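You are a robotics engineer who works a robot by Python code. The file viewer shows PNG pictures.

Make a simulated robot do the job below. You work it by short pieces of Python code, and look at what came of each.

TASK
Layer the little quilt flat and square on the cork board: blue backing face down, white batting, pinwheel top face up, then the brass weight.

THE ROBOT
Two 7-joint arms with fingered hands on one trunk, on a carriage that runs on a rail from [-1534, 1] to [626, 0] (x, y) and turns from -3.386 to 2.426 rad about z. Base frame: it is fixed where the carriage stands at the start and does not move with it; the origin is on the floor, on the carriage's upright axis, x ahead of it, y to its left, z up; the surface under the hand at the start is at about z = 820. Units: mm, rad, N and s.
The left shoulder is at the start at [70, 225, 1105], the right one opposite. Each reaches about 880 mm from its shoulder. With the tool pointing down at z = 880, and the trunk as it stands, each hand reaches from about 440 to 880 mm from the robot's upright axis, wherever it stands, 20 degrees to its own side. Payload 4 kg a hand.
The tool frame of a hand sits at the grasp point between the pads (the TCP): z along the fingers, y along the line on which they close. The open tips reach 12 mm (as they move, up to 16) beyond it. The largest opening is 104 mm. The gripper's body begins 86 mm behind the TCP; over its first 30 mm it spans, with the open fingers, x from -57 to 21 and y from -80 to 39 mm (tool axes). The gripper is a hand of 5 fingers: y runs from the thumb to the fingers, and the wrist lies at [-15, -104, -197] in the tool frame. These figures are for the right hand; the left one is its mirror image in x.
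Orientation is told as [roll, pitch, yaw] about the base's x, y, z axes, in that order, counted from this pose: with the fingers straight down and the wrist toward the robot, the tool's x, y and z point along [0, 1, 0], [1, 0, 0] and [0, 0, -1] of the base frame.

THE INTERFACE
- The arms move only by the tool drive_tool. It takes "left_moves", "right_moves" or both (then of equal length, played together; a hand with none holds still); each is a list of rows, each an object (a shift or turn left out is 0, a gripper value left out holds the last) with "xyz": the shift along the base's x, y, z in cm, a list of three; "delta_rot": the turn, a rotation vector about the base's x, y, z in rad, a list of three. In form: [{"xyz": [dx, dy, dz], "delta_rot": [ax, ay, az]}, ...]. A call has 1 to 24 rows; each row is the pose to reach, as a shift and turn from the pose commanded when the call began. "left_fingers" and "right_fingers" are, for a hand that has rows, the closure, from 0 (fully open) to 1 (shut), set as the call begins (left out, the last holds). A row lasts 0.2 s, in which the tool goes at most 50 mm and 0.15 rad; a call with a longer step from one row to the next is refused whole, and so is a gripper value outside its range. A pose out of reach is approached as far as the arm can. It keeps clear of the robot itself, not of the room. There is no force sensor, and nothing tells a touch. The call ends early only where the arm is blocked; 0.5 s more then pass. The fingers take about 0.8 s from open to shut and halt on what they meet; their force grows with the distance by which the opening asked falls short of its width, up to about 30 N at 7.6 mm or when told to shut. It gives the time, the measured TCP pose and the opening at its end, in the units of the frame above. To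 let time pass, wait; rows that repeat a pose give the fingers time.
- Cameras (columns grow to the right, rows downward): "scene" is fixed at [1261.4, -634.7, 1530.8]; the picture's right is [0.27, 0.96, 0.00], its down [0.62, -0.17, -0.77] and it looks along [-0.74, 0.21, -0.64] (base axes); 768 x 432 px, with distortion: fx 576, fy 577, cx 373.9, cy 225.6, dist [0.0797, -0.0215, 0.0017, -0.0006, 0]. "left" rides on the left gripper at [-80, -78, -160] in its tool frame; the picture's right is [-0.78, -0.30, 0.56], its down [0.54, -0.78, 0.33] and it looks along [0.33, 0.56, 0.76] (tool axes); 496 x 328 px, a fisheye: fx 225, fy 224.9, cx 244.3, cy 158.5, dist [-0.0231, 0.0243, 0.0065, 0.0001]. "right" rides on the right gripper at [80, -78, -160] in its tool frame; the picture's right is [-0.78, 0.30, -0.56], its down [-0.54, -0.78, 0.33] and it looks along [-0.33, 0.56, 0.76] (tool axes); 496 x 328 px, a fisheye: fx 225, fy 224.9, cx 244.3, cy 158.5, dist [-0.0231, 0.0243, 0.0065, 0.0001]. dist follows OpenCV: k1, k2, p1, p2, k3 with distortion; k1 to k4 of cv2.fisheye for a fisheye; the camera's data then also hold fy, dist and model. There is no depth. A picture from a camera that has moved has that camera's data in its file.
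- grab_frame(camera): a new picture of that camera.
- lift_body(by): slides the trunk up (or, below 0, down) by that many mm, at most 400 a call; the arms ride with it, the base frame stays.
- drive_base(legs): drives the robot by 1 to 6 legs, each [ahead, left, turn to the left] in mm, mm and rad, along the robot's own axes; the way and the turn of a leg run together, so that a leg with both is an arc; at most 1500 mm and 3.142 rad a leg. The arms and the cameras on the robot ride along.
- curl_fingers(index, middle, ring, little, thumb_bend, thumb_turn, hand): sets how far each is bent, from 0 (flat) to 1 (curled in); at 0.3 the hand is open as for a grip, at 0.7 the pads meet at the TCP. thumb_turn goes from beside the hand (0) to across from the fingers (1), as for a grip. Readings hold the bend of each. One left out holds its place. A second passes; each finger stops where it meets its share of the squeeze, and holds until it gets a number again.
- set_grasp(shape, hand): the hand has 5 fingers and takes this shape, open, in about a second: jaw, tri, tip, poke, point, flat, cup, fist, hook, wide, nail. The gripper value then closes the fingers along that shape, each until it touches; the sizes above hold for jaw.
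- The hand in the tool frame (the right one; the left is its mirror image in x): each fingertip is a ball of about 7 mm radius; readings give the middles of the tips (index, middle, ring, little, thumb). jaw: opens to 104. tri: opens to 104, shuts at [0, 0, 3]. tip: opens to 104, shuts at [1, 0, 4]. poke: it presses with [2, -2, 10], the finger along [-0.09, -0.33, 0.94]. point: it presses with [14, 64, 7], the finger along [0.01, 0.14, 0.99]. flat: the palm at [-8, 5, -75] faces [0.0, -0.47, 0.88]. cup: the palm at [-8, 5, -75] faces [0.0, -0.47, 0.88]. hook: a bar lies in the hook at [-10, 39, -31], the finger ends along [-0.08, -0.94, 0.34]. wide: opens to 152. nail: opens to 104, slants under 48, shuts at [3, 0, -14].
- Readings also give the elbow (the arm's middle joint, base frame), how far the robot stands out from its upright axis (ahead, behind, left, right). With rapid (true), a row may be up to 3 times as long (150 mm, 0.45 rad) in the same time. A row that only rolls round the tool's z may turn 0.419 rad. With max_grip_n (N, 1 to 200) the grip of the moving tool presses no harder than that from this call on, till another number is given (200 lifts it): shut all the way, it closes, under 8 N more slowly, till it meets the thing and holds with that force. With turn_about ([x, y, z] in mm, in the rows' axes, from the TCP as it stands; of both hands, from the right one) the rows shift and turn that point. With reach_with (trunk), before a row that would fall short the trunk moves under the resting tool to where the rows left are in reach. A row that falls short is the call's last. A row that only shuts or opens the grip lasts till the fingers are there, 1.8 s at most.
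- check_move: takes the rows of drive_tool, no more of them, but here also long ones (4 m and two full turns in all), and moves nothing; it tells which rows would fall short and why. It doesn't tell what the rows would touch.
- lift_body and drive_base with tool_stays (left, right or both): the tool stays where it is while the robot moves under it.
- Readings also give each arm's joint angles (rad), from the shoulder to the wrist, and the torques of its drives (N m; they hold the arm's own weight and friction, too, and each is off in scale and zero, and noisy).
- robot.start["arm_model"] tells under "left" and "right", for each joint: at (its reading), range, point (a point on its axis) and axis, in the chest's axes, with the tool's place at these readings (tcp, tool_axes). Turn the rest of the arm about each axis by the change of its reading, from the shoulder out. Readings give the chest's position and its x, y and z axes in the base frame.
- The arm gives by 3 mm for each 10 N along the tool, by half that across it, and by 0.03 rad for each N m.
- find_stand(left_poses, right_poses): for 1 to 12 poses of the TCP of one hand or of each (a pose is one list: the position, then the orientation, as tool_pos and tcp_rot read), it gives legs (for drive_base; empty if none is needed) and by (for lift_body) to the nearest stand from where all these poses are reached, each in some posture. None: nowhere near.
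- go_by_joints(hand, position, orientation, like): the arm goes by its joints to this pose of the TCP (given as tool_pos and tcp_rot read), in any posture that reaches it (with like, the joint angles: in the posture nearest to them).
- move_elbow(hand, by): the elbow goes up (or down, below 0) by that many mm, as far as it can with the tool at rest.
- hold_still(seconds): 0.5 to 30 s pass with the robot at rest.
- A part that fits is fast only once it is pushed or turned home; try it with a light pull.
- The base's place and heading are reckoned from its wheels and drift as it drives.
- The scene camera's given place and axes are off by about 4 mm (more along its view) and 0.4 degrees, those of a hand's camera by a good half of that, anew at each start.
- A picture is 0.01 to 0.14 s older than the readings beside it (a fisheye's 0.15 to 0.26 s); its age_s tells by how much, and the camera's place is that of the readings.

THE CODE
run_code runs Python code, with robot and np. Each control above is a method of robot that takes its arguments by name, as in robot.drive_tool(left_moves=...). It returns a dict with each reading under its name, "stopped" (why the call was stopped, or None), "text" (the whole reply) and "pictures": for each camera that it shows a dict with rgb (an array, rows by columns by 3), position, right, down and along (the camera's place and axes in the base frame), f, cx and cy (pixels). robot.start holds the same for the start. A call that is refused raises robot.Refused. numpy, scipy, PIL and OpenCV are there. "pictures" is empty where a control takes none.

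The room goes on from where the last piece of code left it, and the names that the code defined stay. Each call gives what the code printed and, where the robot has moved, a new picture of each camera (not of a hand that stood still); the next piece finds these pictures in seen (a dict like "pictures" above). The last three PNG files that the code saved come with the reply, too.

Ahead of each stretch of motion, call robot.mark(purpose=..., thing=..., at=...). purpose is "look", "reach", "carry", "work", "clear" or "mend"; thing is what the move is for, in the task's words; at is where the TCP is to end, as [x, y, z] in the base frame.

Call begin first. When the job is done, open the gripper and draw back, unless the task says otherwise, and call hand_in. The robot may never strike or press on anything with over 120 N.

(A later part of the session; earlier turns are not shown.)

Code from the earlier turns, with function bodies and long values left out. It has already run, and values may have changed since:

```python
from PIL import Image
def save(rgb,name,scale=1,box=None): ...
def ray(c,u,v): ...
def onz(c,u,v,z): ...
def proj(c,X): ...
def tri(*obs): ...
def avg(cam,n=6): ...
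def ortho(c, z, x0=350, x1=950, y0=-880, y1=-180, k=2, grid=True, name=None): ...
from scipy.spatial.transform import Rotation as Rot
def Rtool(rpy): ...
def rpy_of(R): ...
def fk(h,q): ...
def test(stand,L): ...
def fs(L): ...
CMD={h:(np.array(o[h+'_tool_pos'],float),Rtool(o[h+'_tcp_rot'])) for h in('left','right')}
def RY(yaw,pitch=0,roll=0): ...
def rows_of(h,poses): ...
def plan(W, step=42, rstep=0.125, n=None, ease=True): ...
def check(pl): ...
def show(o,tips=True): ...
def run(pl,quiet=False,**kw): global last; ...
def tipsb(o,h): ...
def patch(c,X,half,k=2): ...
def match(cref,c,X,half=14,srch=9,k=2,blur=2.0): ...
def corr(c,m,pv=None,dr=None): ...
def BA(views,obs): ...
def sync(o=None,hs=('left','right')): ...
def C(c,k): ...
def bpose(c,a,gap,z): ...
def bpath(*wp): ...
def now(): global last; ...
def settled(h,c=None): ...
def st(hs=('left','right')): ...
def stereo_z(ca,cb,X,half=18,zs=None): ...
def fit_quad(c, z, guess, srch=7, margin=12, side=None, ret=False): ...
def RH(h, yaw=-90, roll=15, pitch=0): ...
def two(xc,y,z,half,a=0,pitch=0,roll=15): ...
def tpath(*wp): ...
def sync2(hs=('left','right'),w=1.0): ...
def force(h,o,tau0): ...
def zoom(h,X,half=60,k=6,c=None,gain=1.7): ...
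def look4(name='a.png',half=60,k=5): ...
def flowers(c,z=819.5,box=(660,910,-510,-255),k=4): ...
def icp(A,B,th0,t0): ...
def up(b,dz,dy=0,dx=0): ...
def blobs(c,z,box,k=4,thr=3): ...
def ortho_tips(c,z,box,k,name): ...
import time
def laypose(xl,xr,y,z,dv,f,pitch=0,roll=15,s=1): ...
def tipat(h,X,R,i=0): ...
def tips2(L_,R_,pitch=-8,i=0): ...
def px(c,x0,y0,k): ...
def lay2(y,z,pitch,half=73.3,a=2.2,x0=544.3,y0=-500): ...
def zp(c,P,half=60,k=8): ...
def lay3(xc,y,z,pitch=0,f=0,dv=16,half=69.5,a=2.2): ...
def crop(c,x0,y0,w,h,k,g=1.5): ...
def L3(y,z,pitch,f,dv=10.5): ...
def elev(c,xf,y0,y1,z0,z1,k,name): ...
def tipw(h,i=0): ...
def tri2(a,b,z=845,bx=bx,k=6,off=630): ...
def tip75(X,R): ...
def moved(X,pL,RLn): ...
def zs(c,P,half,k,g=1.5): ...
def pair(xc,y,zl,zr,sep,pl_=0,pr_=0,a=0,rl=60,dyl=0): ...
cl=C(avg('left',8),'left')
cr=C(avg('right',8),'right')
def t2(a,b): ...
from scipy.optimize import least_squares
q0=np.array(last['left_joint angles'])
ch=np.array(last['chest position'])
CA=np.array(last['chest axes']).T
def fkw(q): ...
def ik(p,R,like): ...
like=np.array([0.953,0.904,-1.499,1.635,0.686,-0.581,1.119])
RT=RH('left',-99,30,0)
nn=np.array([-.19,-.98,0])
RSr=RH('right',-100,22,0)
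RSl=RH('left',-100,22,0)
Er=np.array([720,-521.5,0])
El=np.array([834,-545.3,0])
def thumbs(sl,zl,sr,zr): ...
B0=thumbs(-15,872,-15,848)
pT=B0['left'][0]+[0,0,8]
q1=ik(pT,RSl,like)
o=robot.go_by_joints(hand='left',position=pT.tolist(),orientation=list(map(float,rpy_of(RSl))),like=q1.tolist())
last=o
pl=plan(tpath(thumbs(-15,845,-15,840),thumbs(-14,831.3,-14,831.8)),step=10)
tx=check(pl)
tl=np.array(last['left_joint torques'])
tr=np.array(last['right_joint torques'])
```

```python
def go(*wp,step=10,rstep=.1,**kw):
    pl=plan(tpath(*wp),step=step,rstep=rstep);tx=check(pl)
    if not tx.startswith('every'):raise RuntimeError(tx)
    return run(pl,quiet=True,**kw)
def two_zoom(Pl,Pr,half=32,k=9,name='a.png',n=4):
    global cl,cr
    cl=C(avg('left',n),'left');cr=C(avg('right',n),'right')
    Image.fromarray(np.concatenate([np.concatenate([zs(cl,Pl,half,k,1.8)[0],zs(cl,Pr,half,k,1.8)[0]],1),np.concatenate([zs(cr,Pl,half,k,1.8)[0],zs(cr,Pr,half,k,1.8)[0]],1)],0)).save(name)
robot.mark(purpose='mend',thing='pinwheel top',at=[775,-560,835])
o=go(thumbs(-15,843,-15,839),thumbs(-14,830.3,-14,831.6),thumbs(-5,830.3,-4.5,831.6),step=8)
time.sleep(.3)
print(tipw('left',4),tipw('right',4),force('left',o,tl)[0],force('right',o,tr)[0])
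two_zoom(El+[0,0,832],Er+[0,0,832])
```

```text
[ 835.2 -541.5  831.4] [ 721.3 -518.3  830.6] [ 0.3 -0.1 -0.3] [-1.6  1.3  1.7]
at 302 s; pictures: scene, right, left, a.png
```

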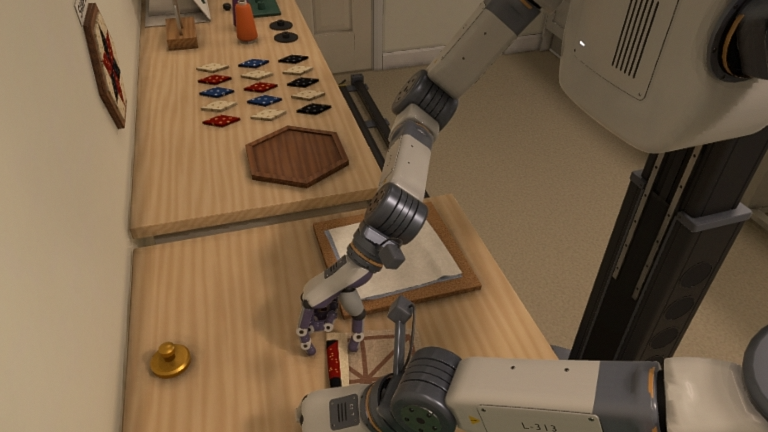

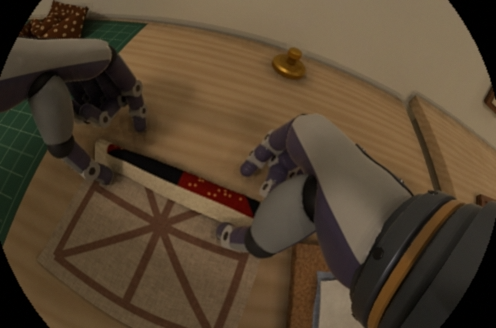

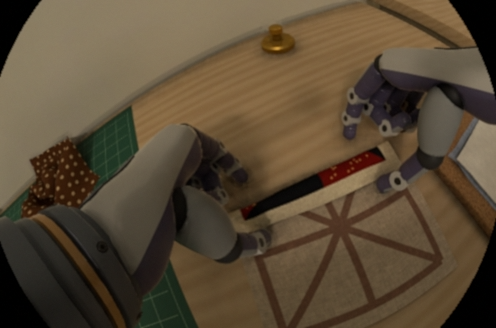

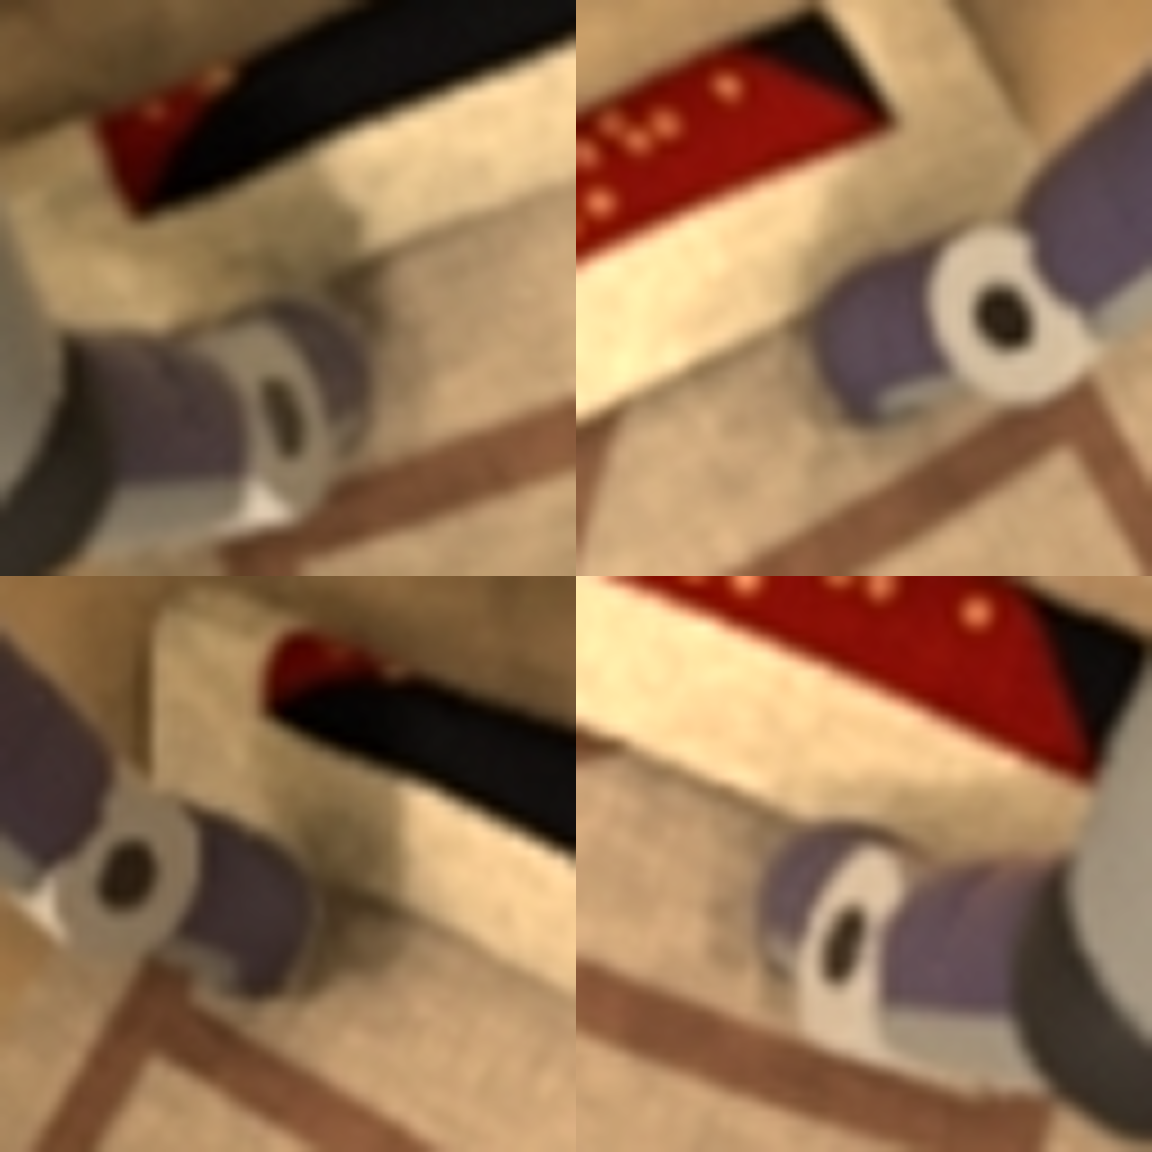

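```python
o=go(thumbs(-1,831,-1,832),thumbs(3,837,3,838),thumbs(9,843,10,844),step=4.5)
time.sleep(.3)
print(tipw('left',4),tipw('right',4))
two_zoom(El+10*nn+[0,0,838],Er+10*nn+[0,0,838],40,7)
cs=C(avg('scene',4),'scene');Image.fromarray(zs(cs,np.array([750,-535,835.]),40,12)[0]).save('b.png')
```

```text
[ 832.4 -555.9  844.4] [ 719.6 -531.9  844.8]
at 303 s; pictures: scene, right, left, a.png, b.png
```

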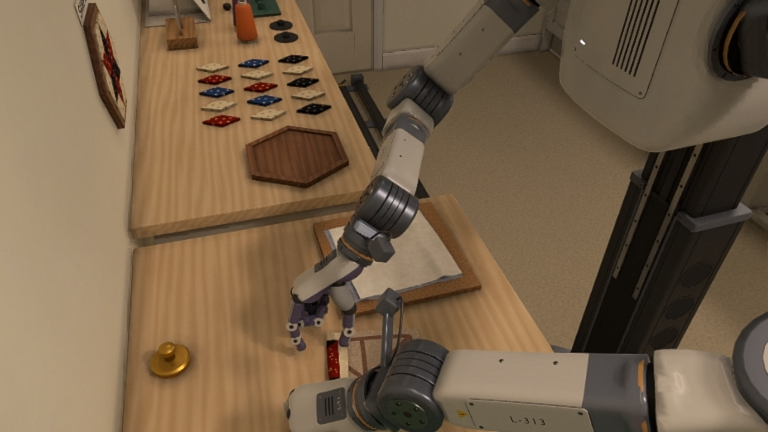

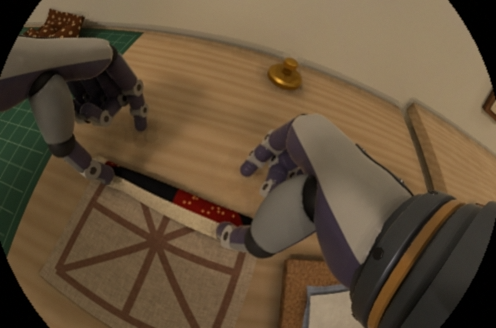

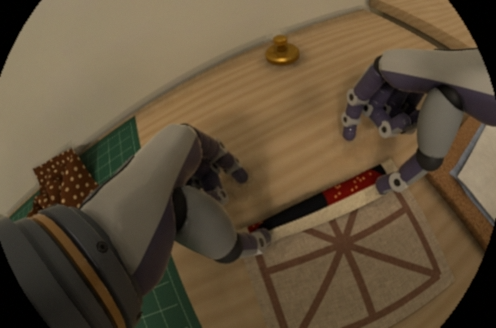

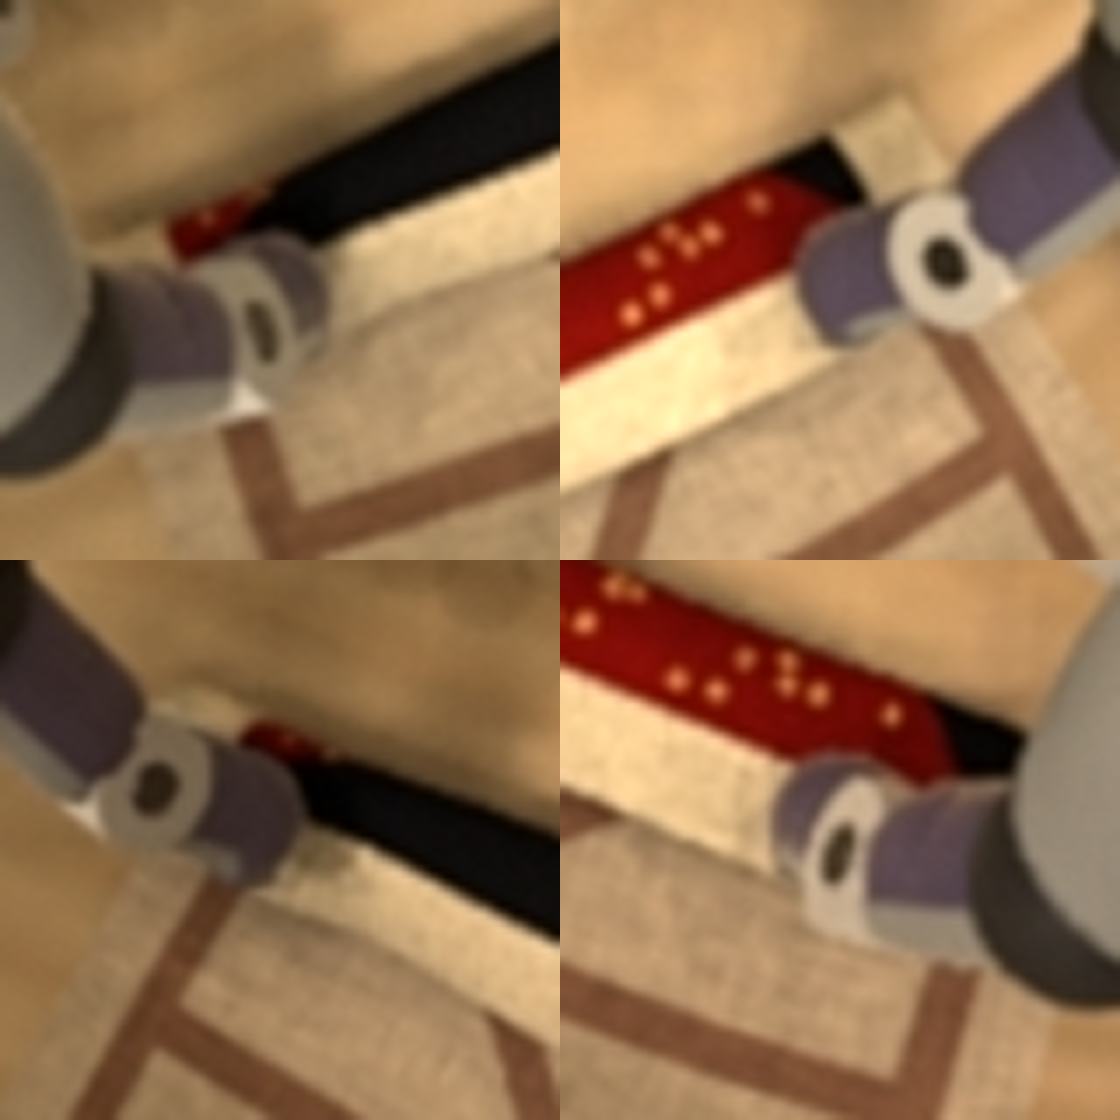

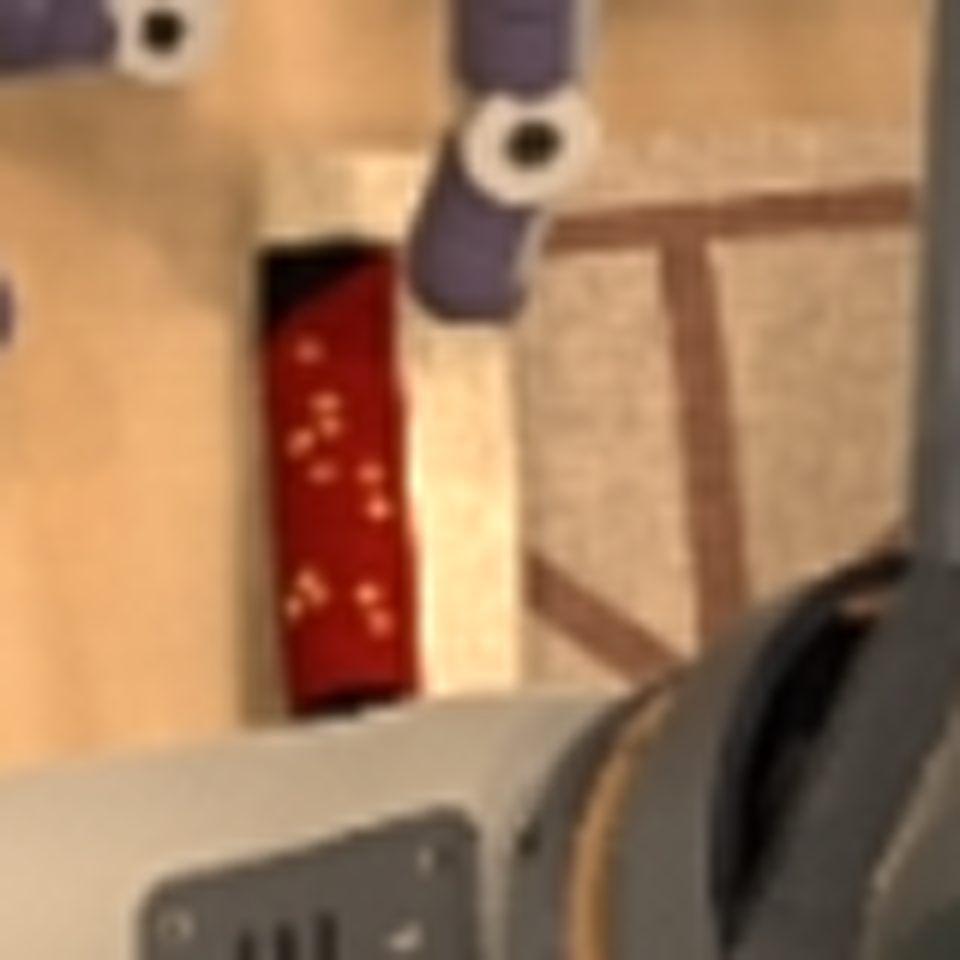

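```python
RT=RH('left',-113,58,12);ax=np.array([-.98,.19,0])
def thL(X,R=None,y=-19.):
    R=RT if R is None else R
    return (np.array(X,float)-R@np.array([0,y,3.]),R)
robot.mark(purpose='mend',thing='pinwheel top',at=[880,-582,840])
RPin=RH('right',-100,22,0)
W={'left':[thL([850,-556,862],RH('left',-104,34,4)),thL([882,-566,858],RH('left',-111,53,10)),thL([877,-565.5,833])],
   'right':[(np.array([735,-535,862.]),RPin),(np.array([795,-495,853.]),RPin),(np.array([800,-492,830.]),RPin)]}
pl=plan(W,step=14,rstep=.1);tx=check(pl);print(len(pl['left']),tx)
p,R=W['left'][-1]
for nm,q in [('little pip',[45,25,-55]),('palm side',[58,10,-90]),('cam',[-80,-78,-160]),('wrist',[15,-104,-197])]:print(nm,(p+R@q).round())
if tx.startswith('every'):
    o=run(pl,quiet=True,left_fingers=.8)
    time.sleep(.3)
    print(tipw('left',4),tipw('left'),tipw('right',4),tipw('right'),force('right',o,tr)[0],o['left_fingertips'][4])
    cl=C(avg('left',6),'left');cr=C(avg('right',6),'right')
    P=np.array([862,-562,833.]);A,a=zs(cl,P,36,12,1.9);B,b=zs(cr,P,36,12,1.9)
    Image.fromarray(np.concatenate([A,B],1)).save('a.png')
```

```text
12 every row is in reach
left fingertips at the last pose, as now bent (base frame): [[857.0, -609.0, 843.0], [916.0, -594.0, 855.0], [931.0, -599.0, 845.0], [941.0, -604.0, 839.0], [882.0, -554.0, 830.0]]
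right fingertips at the last pose, as now bent (base frame): [[796.0, -523.0, 826.0], [775.0, -484.0, 870.0], [758.0, -478.0, 872.0], [746.0, -475.0, 873.0], [807.0, -461.0, 828.0]]
little pip [ 927. -635.  835.]
palm side [ 967. -634.  839.]
cam [1000. -520.  972.]
wrist [1081. -540.  907.]
[ 874.7 -564.9  833. ] [ 861.6 -596.1  839.7] [ 806.  -460.4  828.7] [ 795.2 -521.2  828. ] [-1.8 -1.6  2.5] [0.5, -18.3, 3.9]
at 306 s; pictures: scene, right, left, a.png
```

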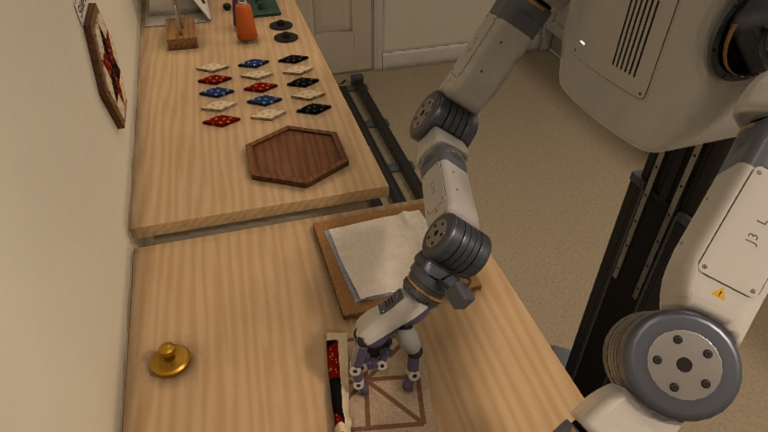

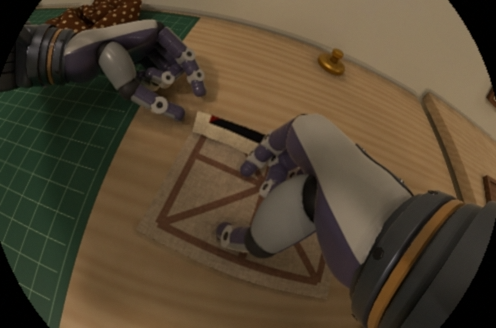

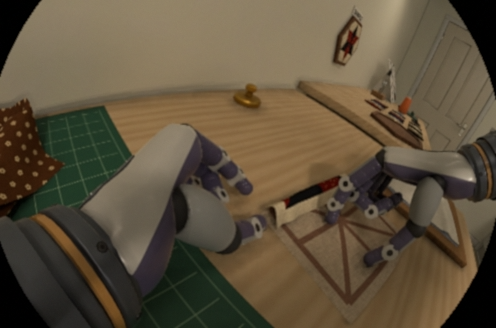

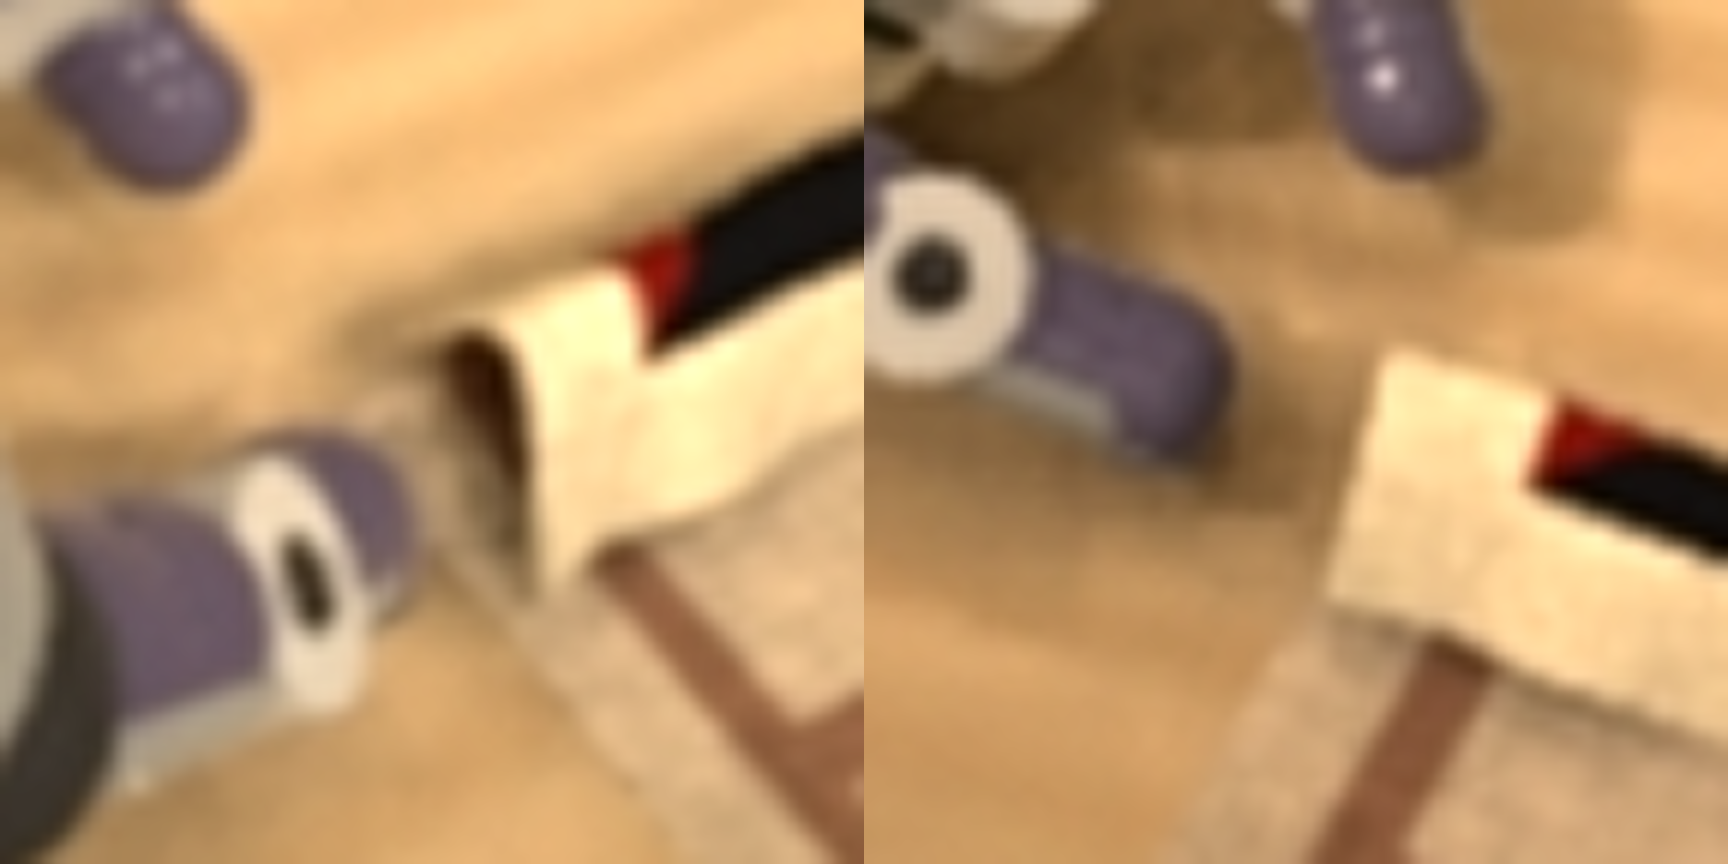

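```python
import inspect
st()
print(CMD)
```

```text
left settled [ 870.8 -582.1  839.2] err [-1.5  1.2  0.7] [ -58.3  -11.9 -112.9]
right settled [ 799.8 -490.8  831.6] err [-0.2  1.2  1.6] [  22.2    0.1 -100. ]
{'left': (array([ 872.209, -583.297,  838.505]), array([[ 0.419, -0.382, -0.824],
       [-0.369, -0.9  ,  0.23 ],
       [-0.83 ,  0.208, -0.518]])), 'right': (array([ 800., -492.,  830.]), array([[ 0.913, -0.174,  0.369],
       [-0.161, -0.985, -0.065],
       [ 0.375,  0.   , -0.927]]))}
at 306 s; pictures: none, as the robot has not moved
```

```python
cs=C(avg('scene',6),'scene');cl=C(avg('left',4),'left');cr=C(avg('right',4),'right')
P=[859,-563,833]
Image.fromarray(np.concatenate([zs(cl,P,50,6,1.8)[0],zs(cr,P,50,6,1.8)[0],zs(cs,P,50,6,1.8)[0]],1)).save('a.png')
Image.fromarray(np.concatenate([cl['rgb'],cr['rgb']],1).astype(np.uint8)).resize((1984,656),Image.BICUBIC).save('b.png')
Image.fromarray(np.asarray(cs['rgb']).astype(np.uint8)).resize((1536,864),Image.BICUBIC).save('c.png')
print(tipw('left',4),tipw('left',0),tipw('right',4),tipw('right',0))
print(cl['position'],cr['position'])
```

```text
[ 874.7 -564.9  833. ] [ 861.6 -596.1  839.7] [ 806.  -460.4  828.7] [ 795.2 -521.2  828. ]
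[ 998.792 -519.865  972.915] [ 826.272 -415.779 1009.47 ]
at 306 s; pictures: a.png, b.png, c.png
```

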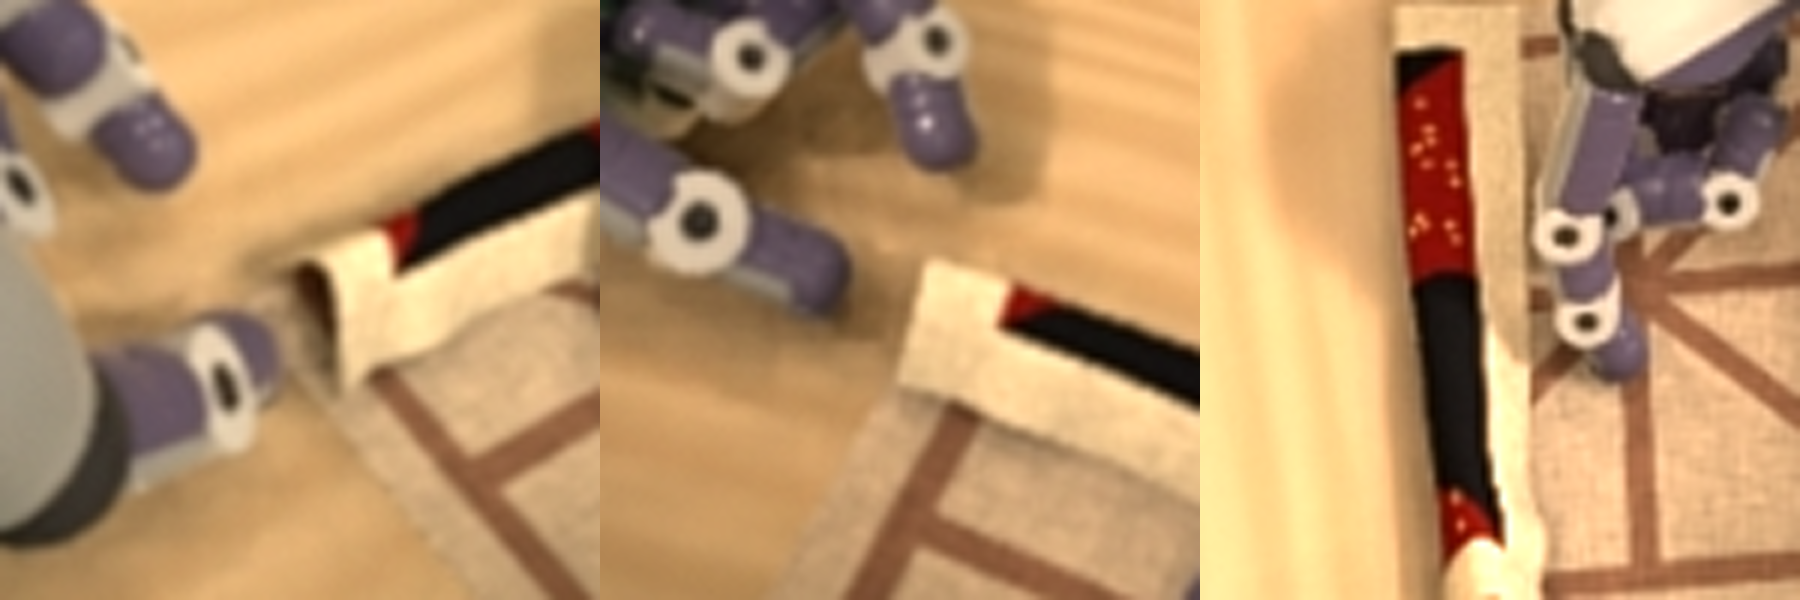

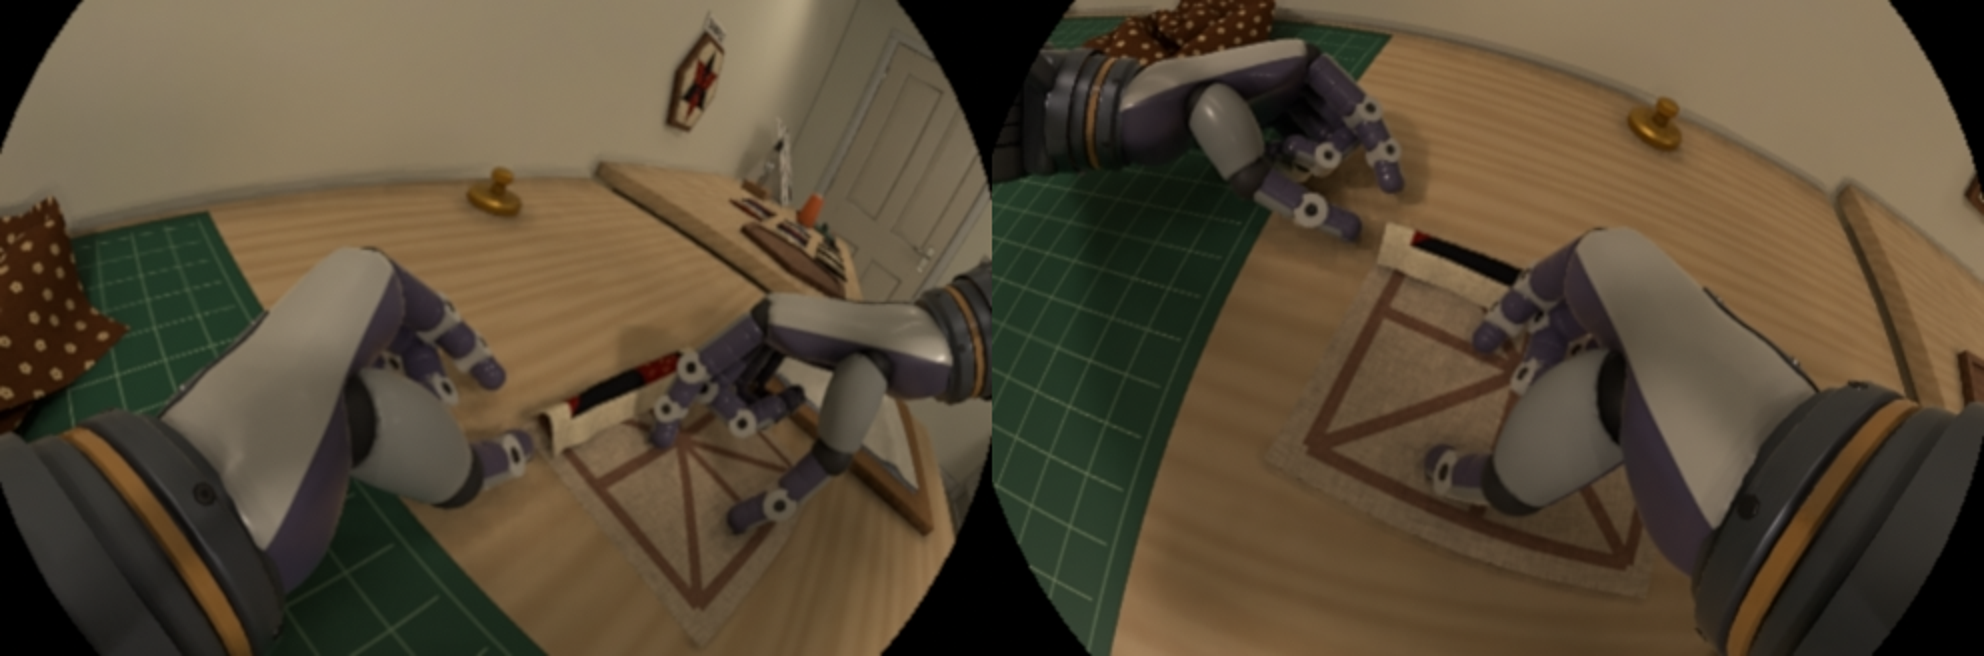

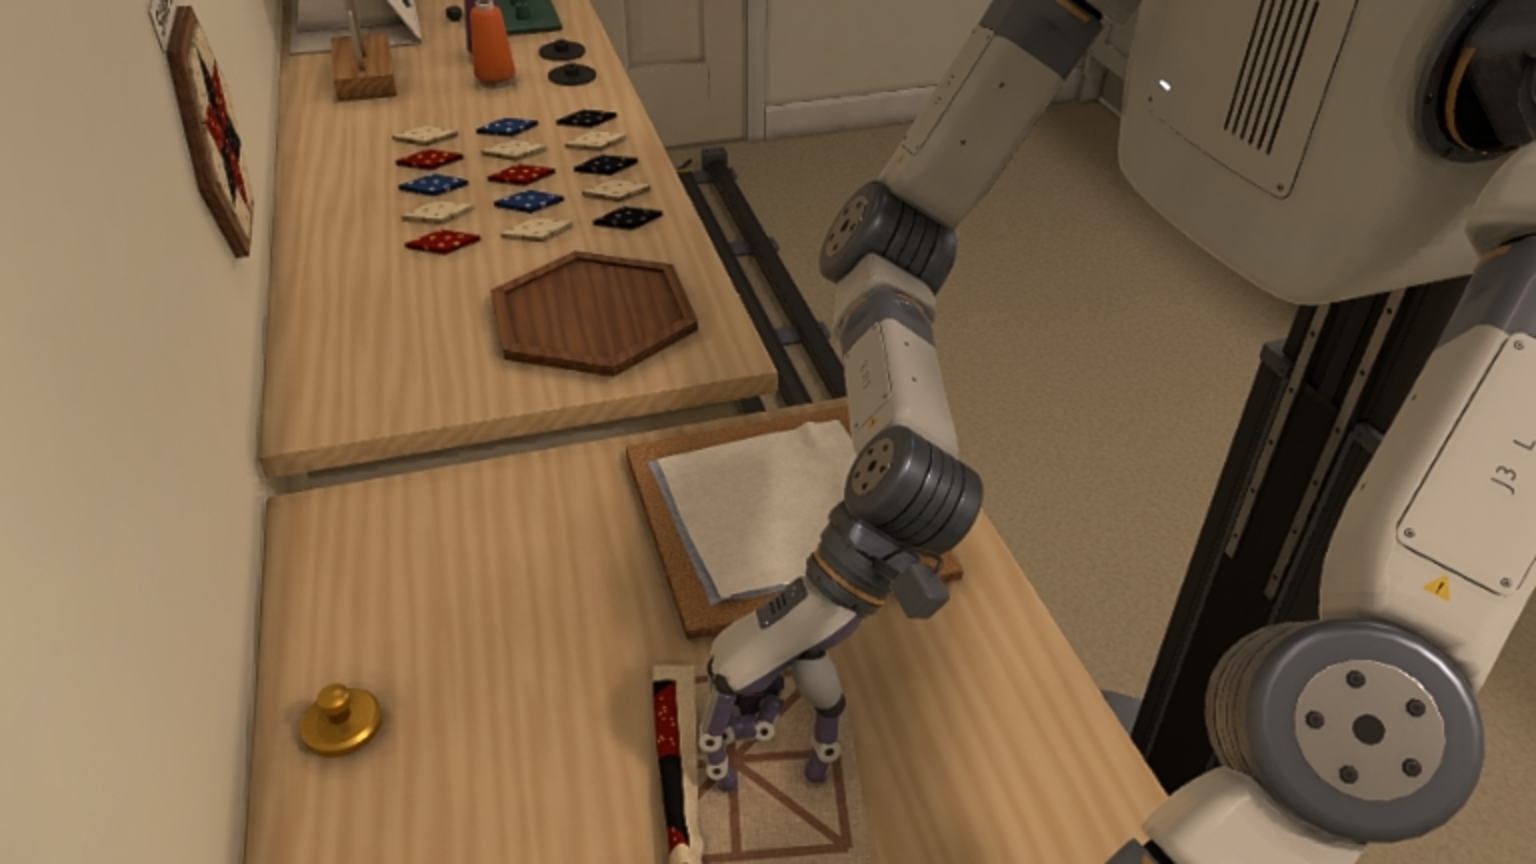

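```python
il,fl=zs(cl,P,50,6,1.8);ir,fr=zs(cr,P,50,6,1.8)
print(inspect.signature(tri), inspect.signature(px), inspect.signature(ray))
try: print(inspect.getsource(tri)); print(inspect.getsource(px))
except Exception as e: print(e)
il,fl=zs(cl,P,26,16,2.2);ir,fr=zs(cr,P,26,16,2.2)
il=np.ascontiguousarray(il);ir=np.ascontiguousarray(ir)
Image.fromarray(np.concatenate([il,ir],1)).save('a.png')
```

```text
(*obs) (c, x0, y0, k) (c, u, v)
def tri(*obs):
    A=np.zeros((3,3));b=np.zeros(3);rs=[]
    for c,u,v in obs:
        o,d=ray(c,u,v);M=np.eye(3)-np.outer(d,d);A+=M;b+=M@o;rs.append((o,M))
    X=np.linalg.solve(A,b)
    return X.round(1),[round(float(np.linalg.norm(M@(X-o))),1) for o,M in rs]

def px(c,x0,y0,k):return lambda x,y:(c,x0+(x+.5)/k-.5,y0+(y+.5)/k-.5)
at 306 s; pictures: a.png
```

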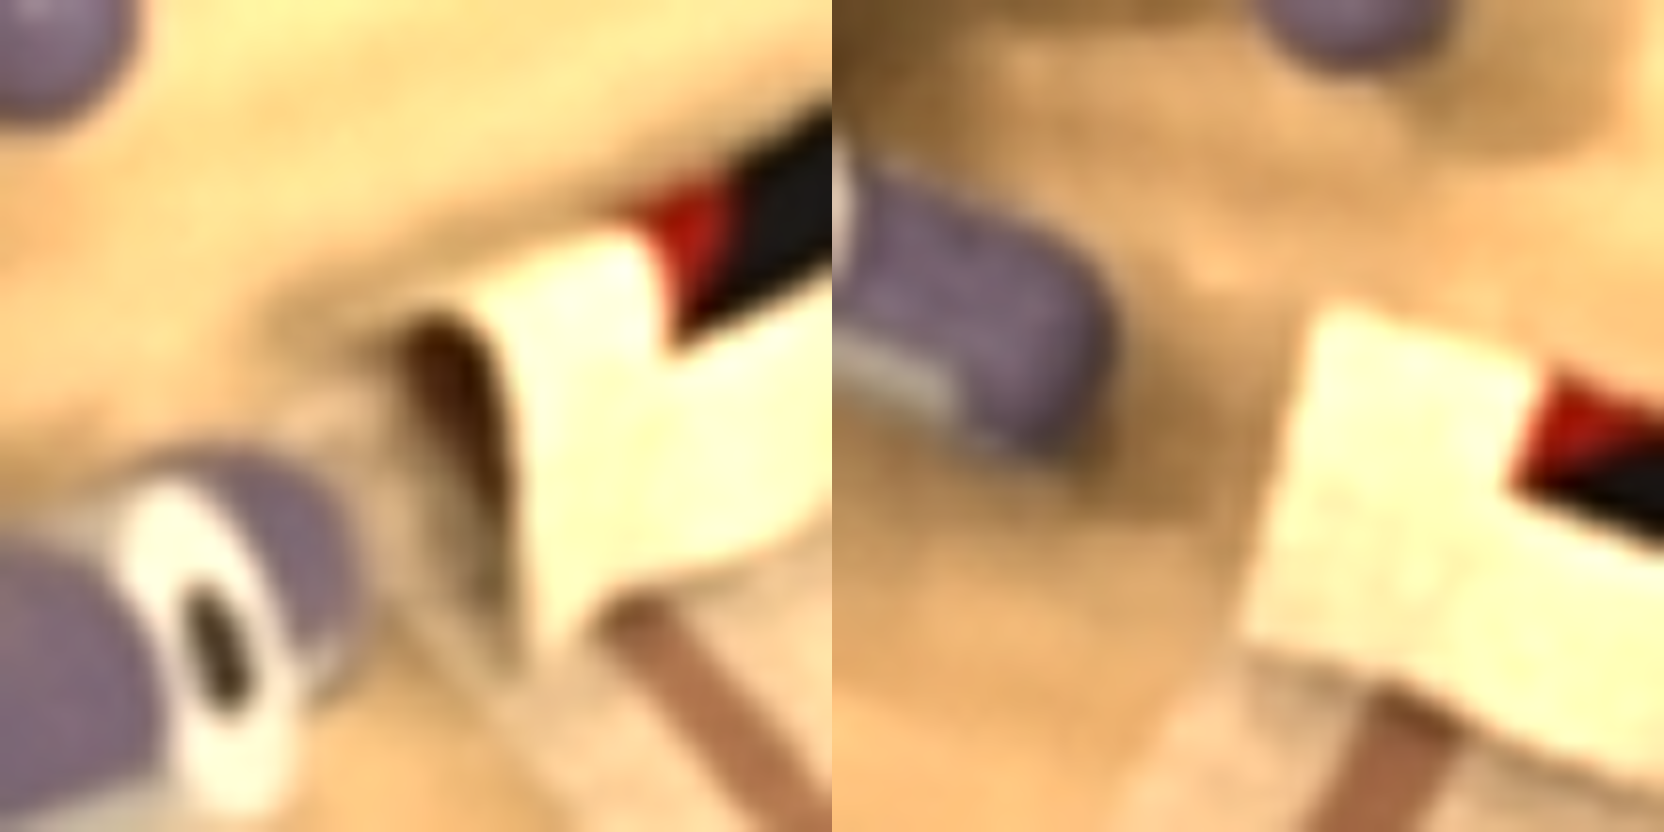

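```python
print('corner',tri(fl(535,680),fr(411,640)))
print('red corner',tri(fl(675,352),fr(680,487)))
print('thumb',tri(fl(240,565),fr(160,340)), tipw('left',4))
# rim on the plane through the corner, normal ax
ax=np.array([-.98,.19,0]);P0=tri(fl(535,680),fr(411,640))[0]
for q in [(535,680),(520,560),(510,420),(480,335),(440,305),(400,330),(350,370),(300,410),(330,520),(400,610),(470,690)]:
    o,d=ray(*fl(*q));t=((P0-o)@ax)/(d@ax);print(q,(o+t*d).round(1))
```

```text
corner (array([ 858. , -550.9,  824.4]), [1.3, 1.3])
red corner (array([ 843. , -558.2,  836.6]), [1.2, 1.2])
thumb (array([ 877.9, -562.3,  835.8]), [0.3, 0.3]) [ 874.7 -564.9  833. ]
(535, 680) [ 858.2 -549.9  823.4]
(520, 560) [ 857.2 -554.8  828.8]
(510, 420) [ 856.2 -560.   835.4]
(480, 335) [ 855.4 -564.4  837.9]
(440, 305) [ 854.8 -567.5  836.9]
(400, 330) [ 854.5 -569.   833.1]
(350, 370) [ 854.2 -570.5  827.7]
(300, 410) [ 853.9 -572.1  822. ]
(330, 520) [ 855.  -566.6  818. ]
(400, 610) [ 856.3 -559.5  817.9]
(470, 690) [ 857.6 -552.9  818.4]
at 306 s; pictures: none, as the robot has not moved
```

```python
for i in range(5):print(i,tipw('left',i),last['left_fingertips'][i])
for i in range(5):print(i,tipw('right',i),last['right_fingertips'][i])
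print({k:v for k,v in last.items() if 'bend' in k or 'open' in k or 'width' in k})
print(list(last.keys()))
```

```text
0 [ 861.6 -596.1  839.7] [0.9, 16.2, 4.1]
1 [ 914.8 -593.1  855.1] [9.1, -3.6, -47.1]
2 [ 930.1 -598.7  846.1] [25.1, -6.2, -56.4]
3 [ 940.3 -603.   839.2] [36.6, -7.6, -62.2]
4 [ 874.7 -564.9  833. ] [0.5, -18.3, 3.9]
0 [ 795.2 -521.2  828. ] [-0.7, 30.8, 3.6]
1 [ 773.9 -483.1  871.2] [-9.9, -3.1, -46.8]
2 [ 758.  -477.   873.4] [-24.6, -6.4, -55.1]
3 [ 745.7 -473.3  874.3] [-36.1, -7.9, -60.8]
4 [ 806.  -460.4  828.7] [-0.4, -31.0, 3.1]
{'left_gripper_width': 20.3, 'left_bend': [0.62, 0.93, 0.95, 0.96, 0.63, 1.0], 'right_gripper_width': 47.2, 'right_bend': [0.52, 0.93, 0.95, 0.96, 0.51, 1.0]}
['stopped', 'text', 'clock', 'left_tool_pos', 'left_tcp_rot', 'left_gripper_width', 'left_shape', 'left_bend', 'left_fingertips', 'left_joint angles', 'left_joint torques', 'left_elbow', 'right_tool_pos', 'right_tcp_rot', 'right_gripper_width', 'right_shape', 'right_bend', 'right_fingertips', 'right_joint angles', 'right_joint torques', 'right_elbow', "left joints allow a turn about the tool's z of", "right joints allow a turn about the tool's z of", 'trunk travel left (down, up)', 'robot x, y, heading', 'stands out', 'chest position', 'chest axes', 'pictures']
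at 306 s; pictures: none, as the robot has not moved
```

```python
RT=RH('left',-113,55,12)
robot.mark(purpose='mend',thing='pinwheel top',at=thL([846,-560,831],RT)[0].tolist())
o=go({'left':thL([868,-564,829.3],RT)},{'left':thL([856,-562,829.3],RT)},{'left':thL([846,-560,830.5],RT)},step=6)
st();print(tipw('left',4),tipw('left',0))
cl=C(avg('left',4),'left');cr=C(avg('right',4),'right')
P=[850,-562,833]
Image.fromarray(np.concatenate([zs(cl,P,50,8,1.8)[0],zs(cr,P,50,8,1.8)[0]],1)).save('a.png')
```

```text
Traceback (most recent call last):
  File "code143", line 3, in <module>
    o=go({'left':thL([868,-564,829.3],RT)},{'left':thL([856,-562,829.3],RT)},{'left':thL([846,-560,830.5],RT)},step=6)
  File "code135", line 3, in go
    pl=plan(tpath(*wp),step=step,rstep=rstep);tx=check(pl)
            ~~~~~^^^^^
  File "code23", line 9, in tpath
    Bs=[two(*w) if not isinstance(w,dict) else w for w in wp];return {h:[b[h] for b in Bs] for h in('left','right')}
                                                                         ~^^^
KeyError: 'right'
at 306 s; pictures: none, as the robot has not moved
```

```python
def gL(*wp,**kw): return go(*[{'left':w,'right':CMD['right']} for w in wp],**kw)
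def gR(*wp,**kw): return go(*[{'right':w,'left':CMD['left']} for w in wp],**kw)
o=gL(thL([868,-564,829.3],RT),thL([856,-562,829.3],RT),thL([846,-560,830.5],RT),step=6)
st();print(tipw('left',4),tipw('left',0))
cl=C(avg('left',4),'left');cr=C(avg('right',4),'right')
P=[850,-562,833]
Image.fromarray(np.concatenate([zs(cl,P,50,8,1.8)[0],zs(cr,P,50,8,1.8)[0]],1)).save('a.png')
```

```text
left settled [ 841.2 -578.6  837.5] err [ 0.1 -0.8  1.4] [ -55.4  -11.9 -112.9]
right settled [ 799.7 -490.8  831.6] err [-0.3  1.2  1.6] [  22.1    0.2 -100. ]
[ 845.3 -561.5  831.2] [ 832.2 -592.7  837.8]
at 308 s; pictures: scene, left, a.png
```

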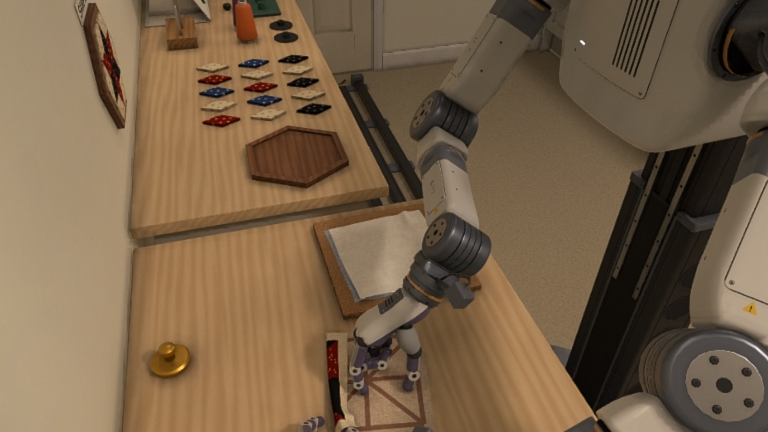

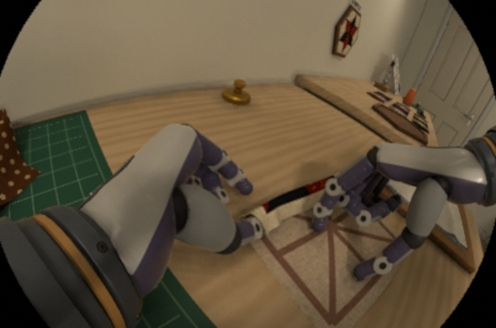

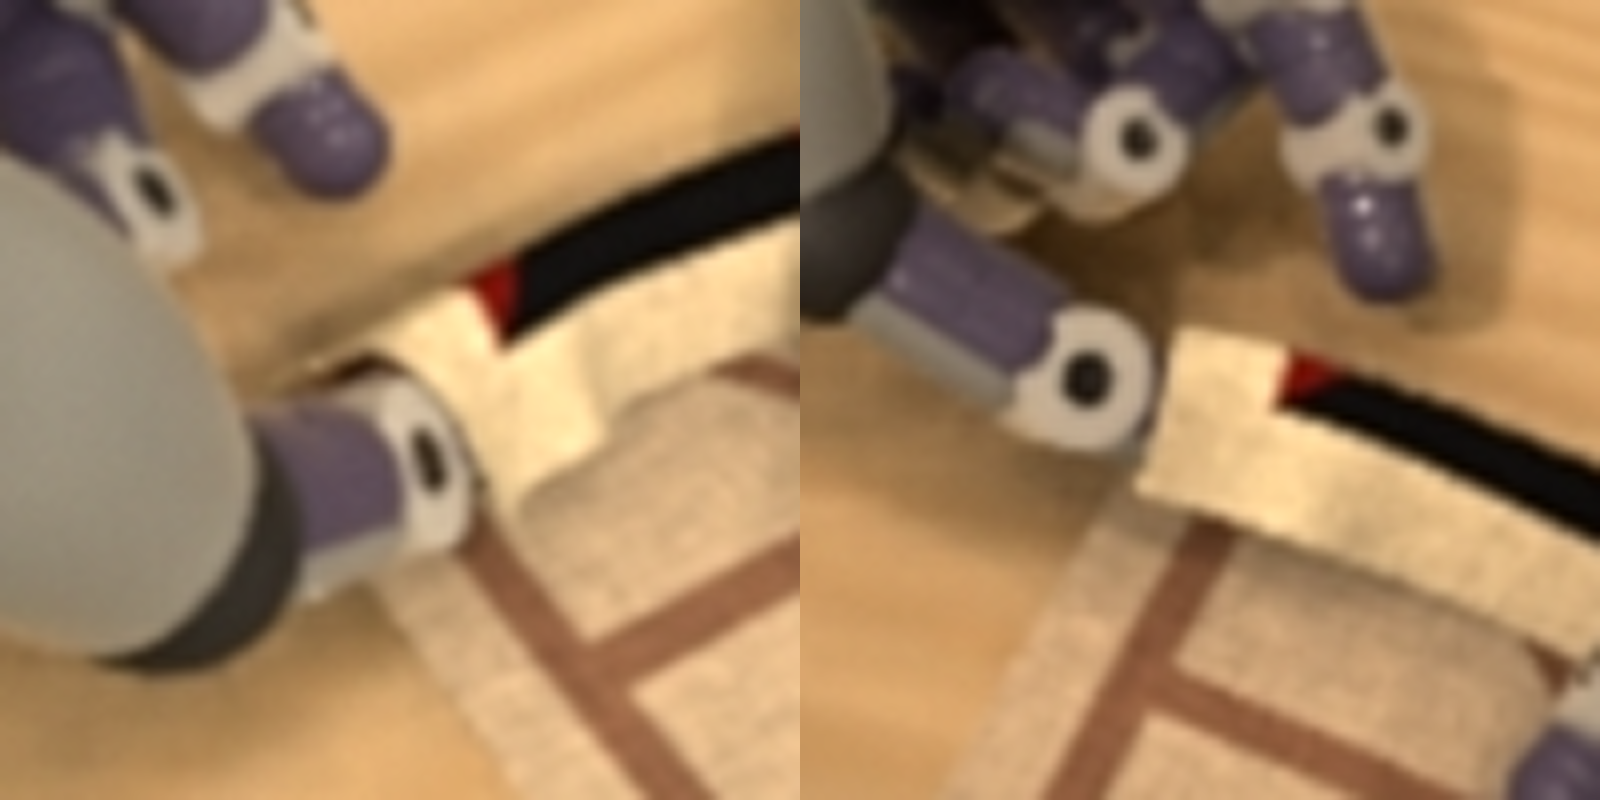

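```python
o=gL(thL([844,-565,837],RT),thL([842,-574,843],RT),step=6)
st();print(tipw('left',4),tipw('left',0))
cl=C(avg('left',4),'left');cr=C(avg('right',4),'right')
P=[835,-572,840]
Image.fromarray(np.concatenate([zs(cl,P,50,8,1.8)[0],zs(cr,P,50,8,1.8)[0]],1)).save('a.png')
```

```text
left settled [ 836.9 -591.8  848.8] err [-0.2 -0.   0.2] [ -55.2  -11.9 -113. ]
right settled [ 800.6 -491.   832.6] err [0.6 1.  2.6] [  22.2    0.3 -100.1]
[ 841.  -574.7  842.5] [ 827.8 -605.8  849.2]
at 310 s; pictures: scene, left, a.png
```

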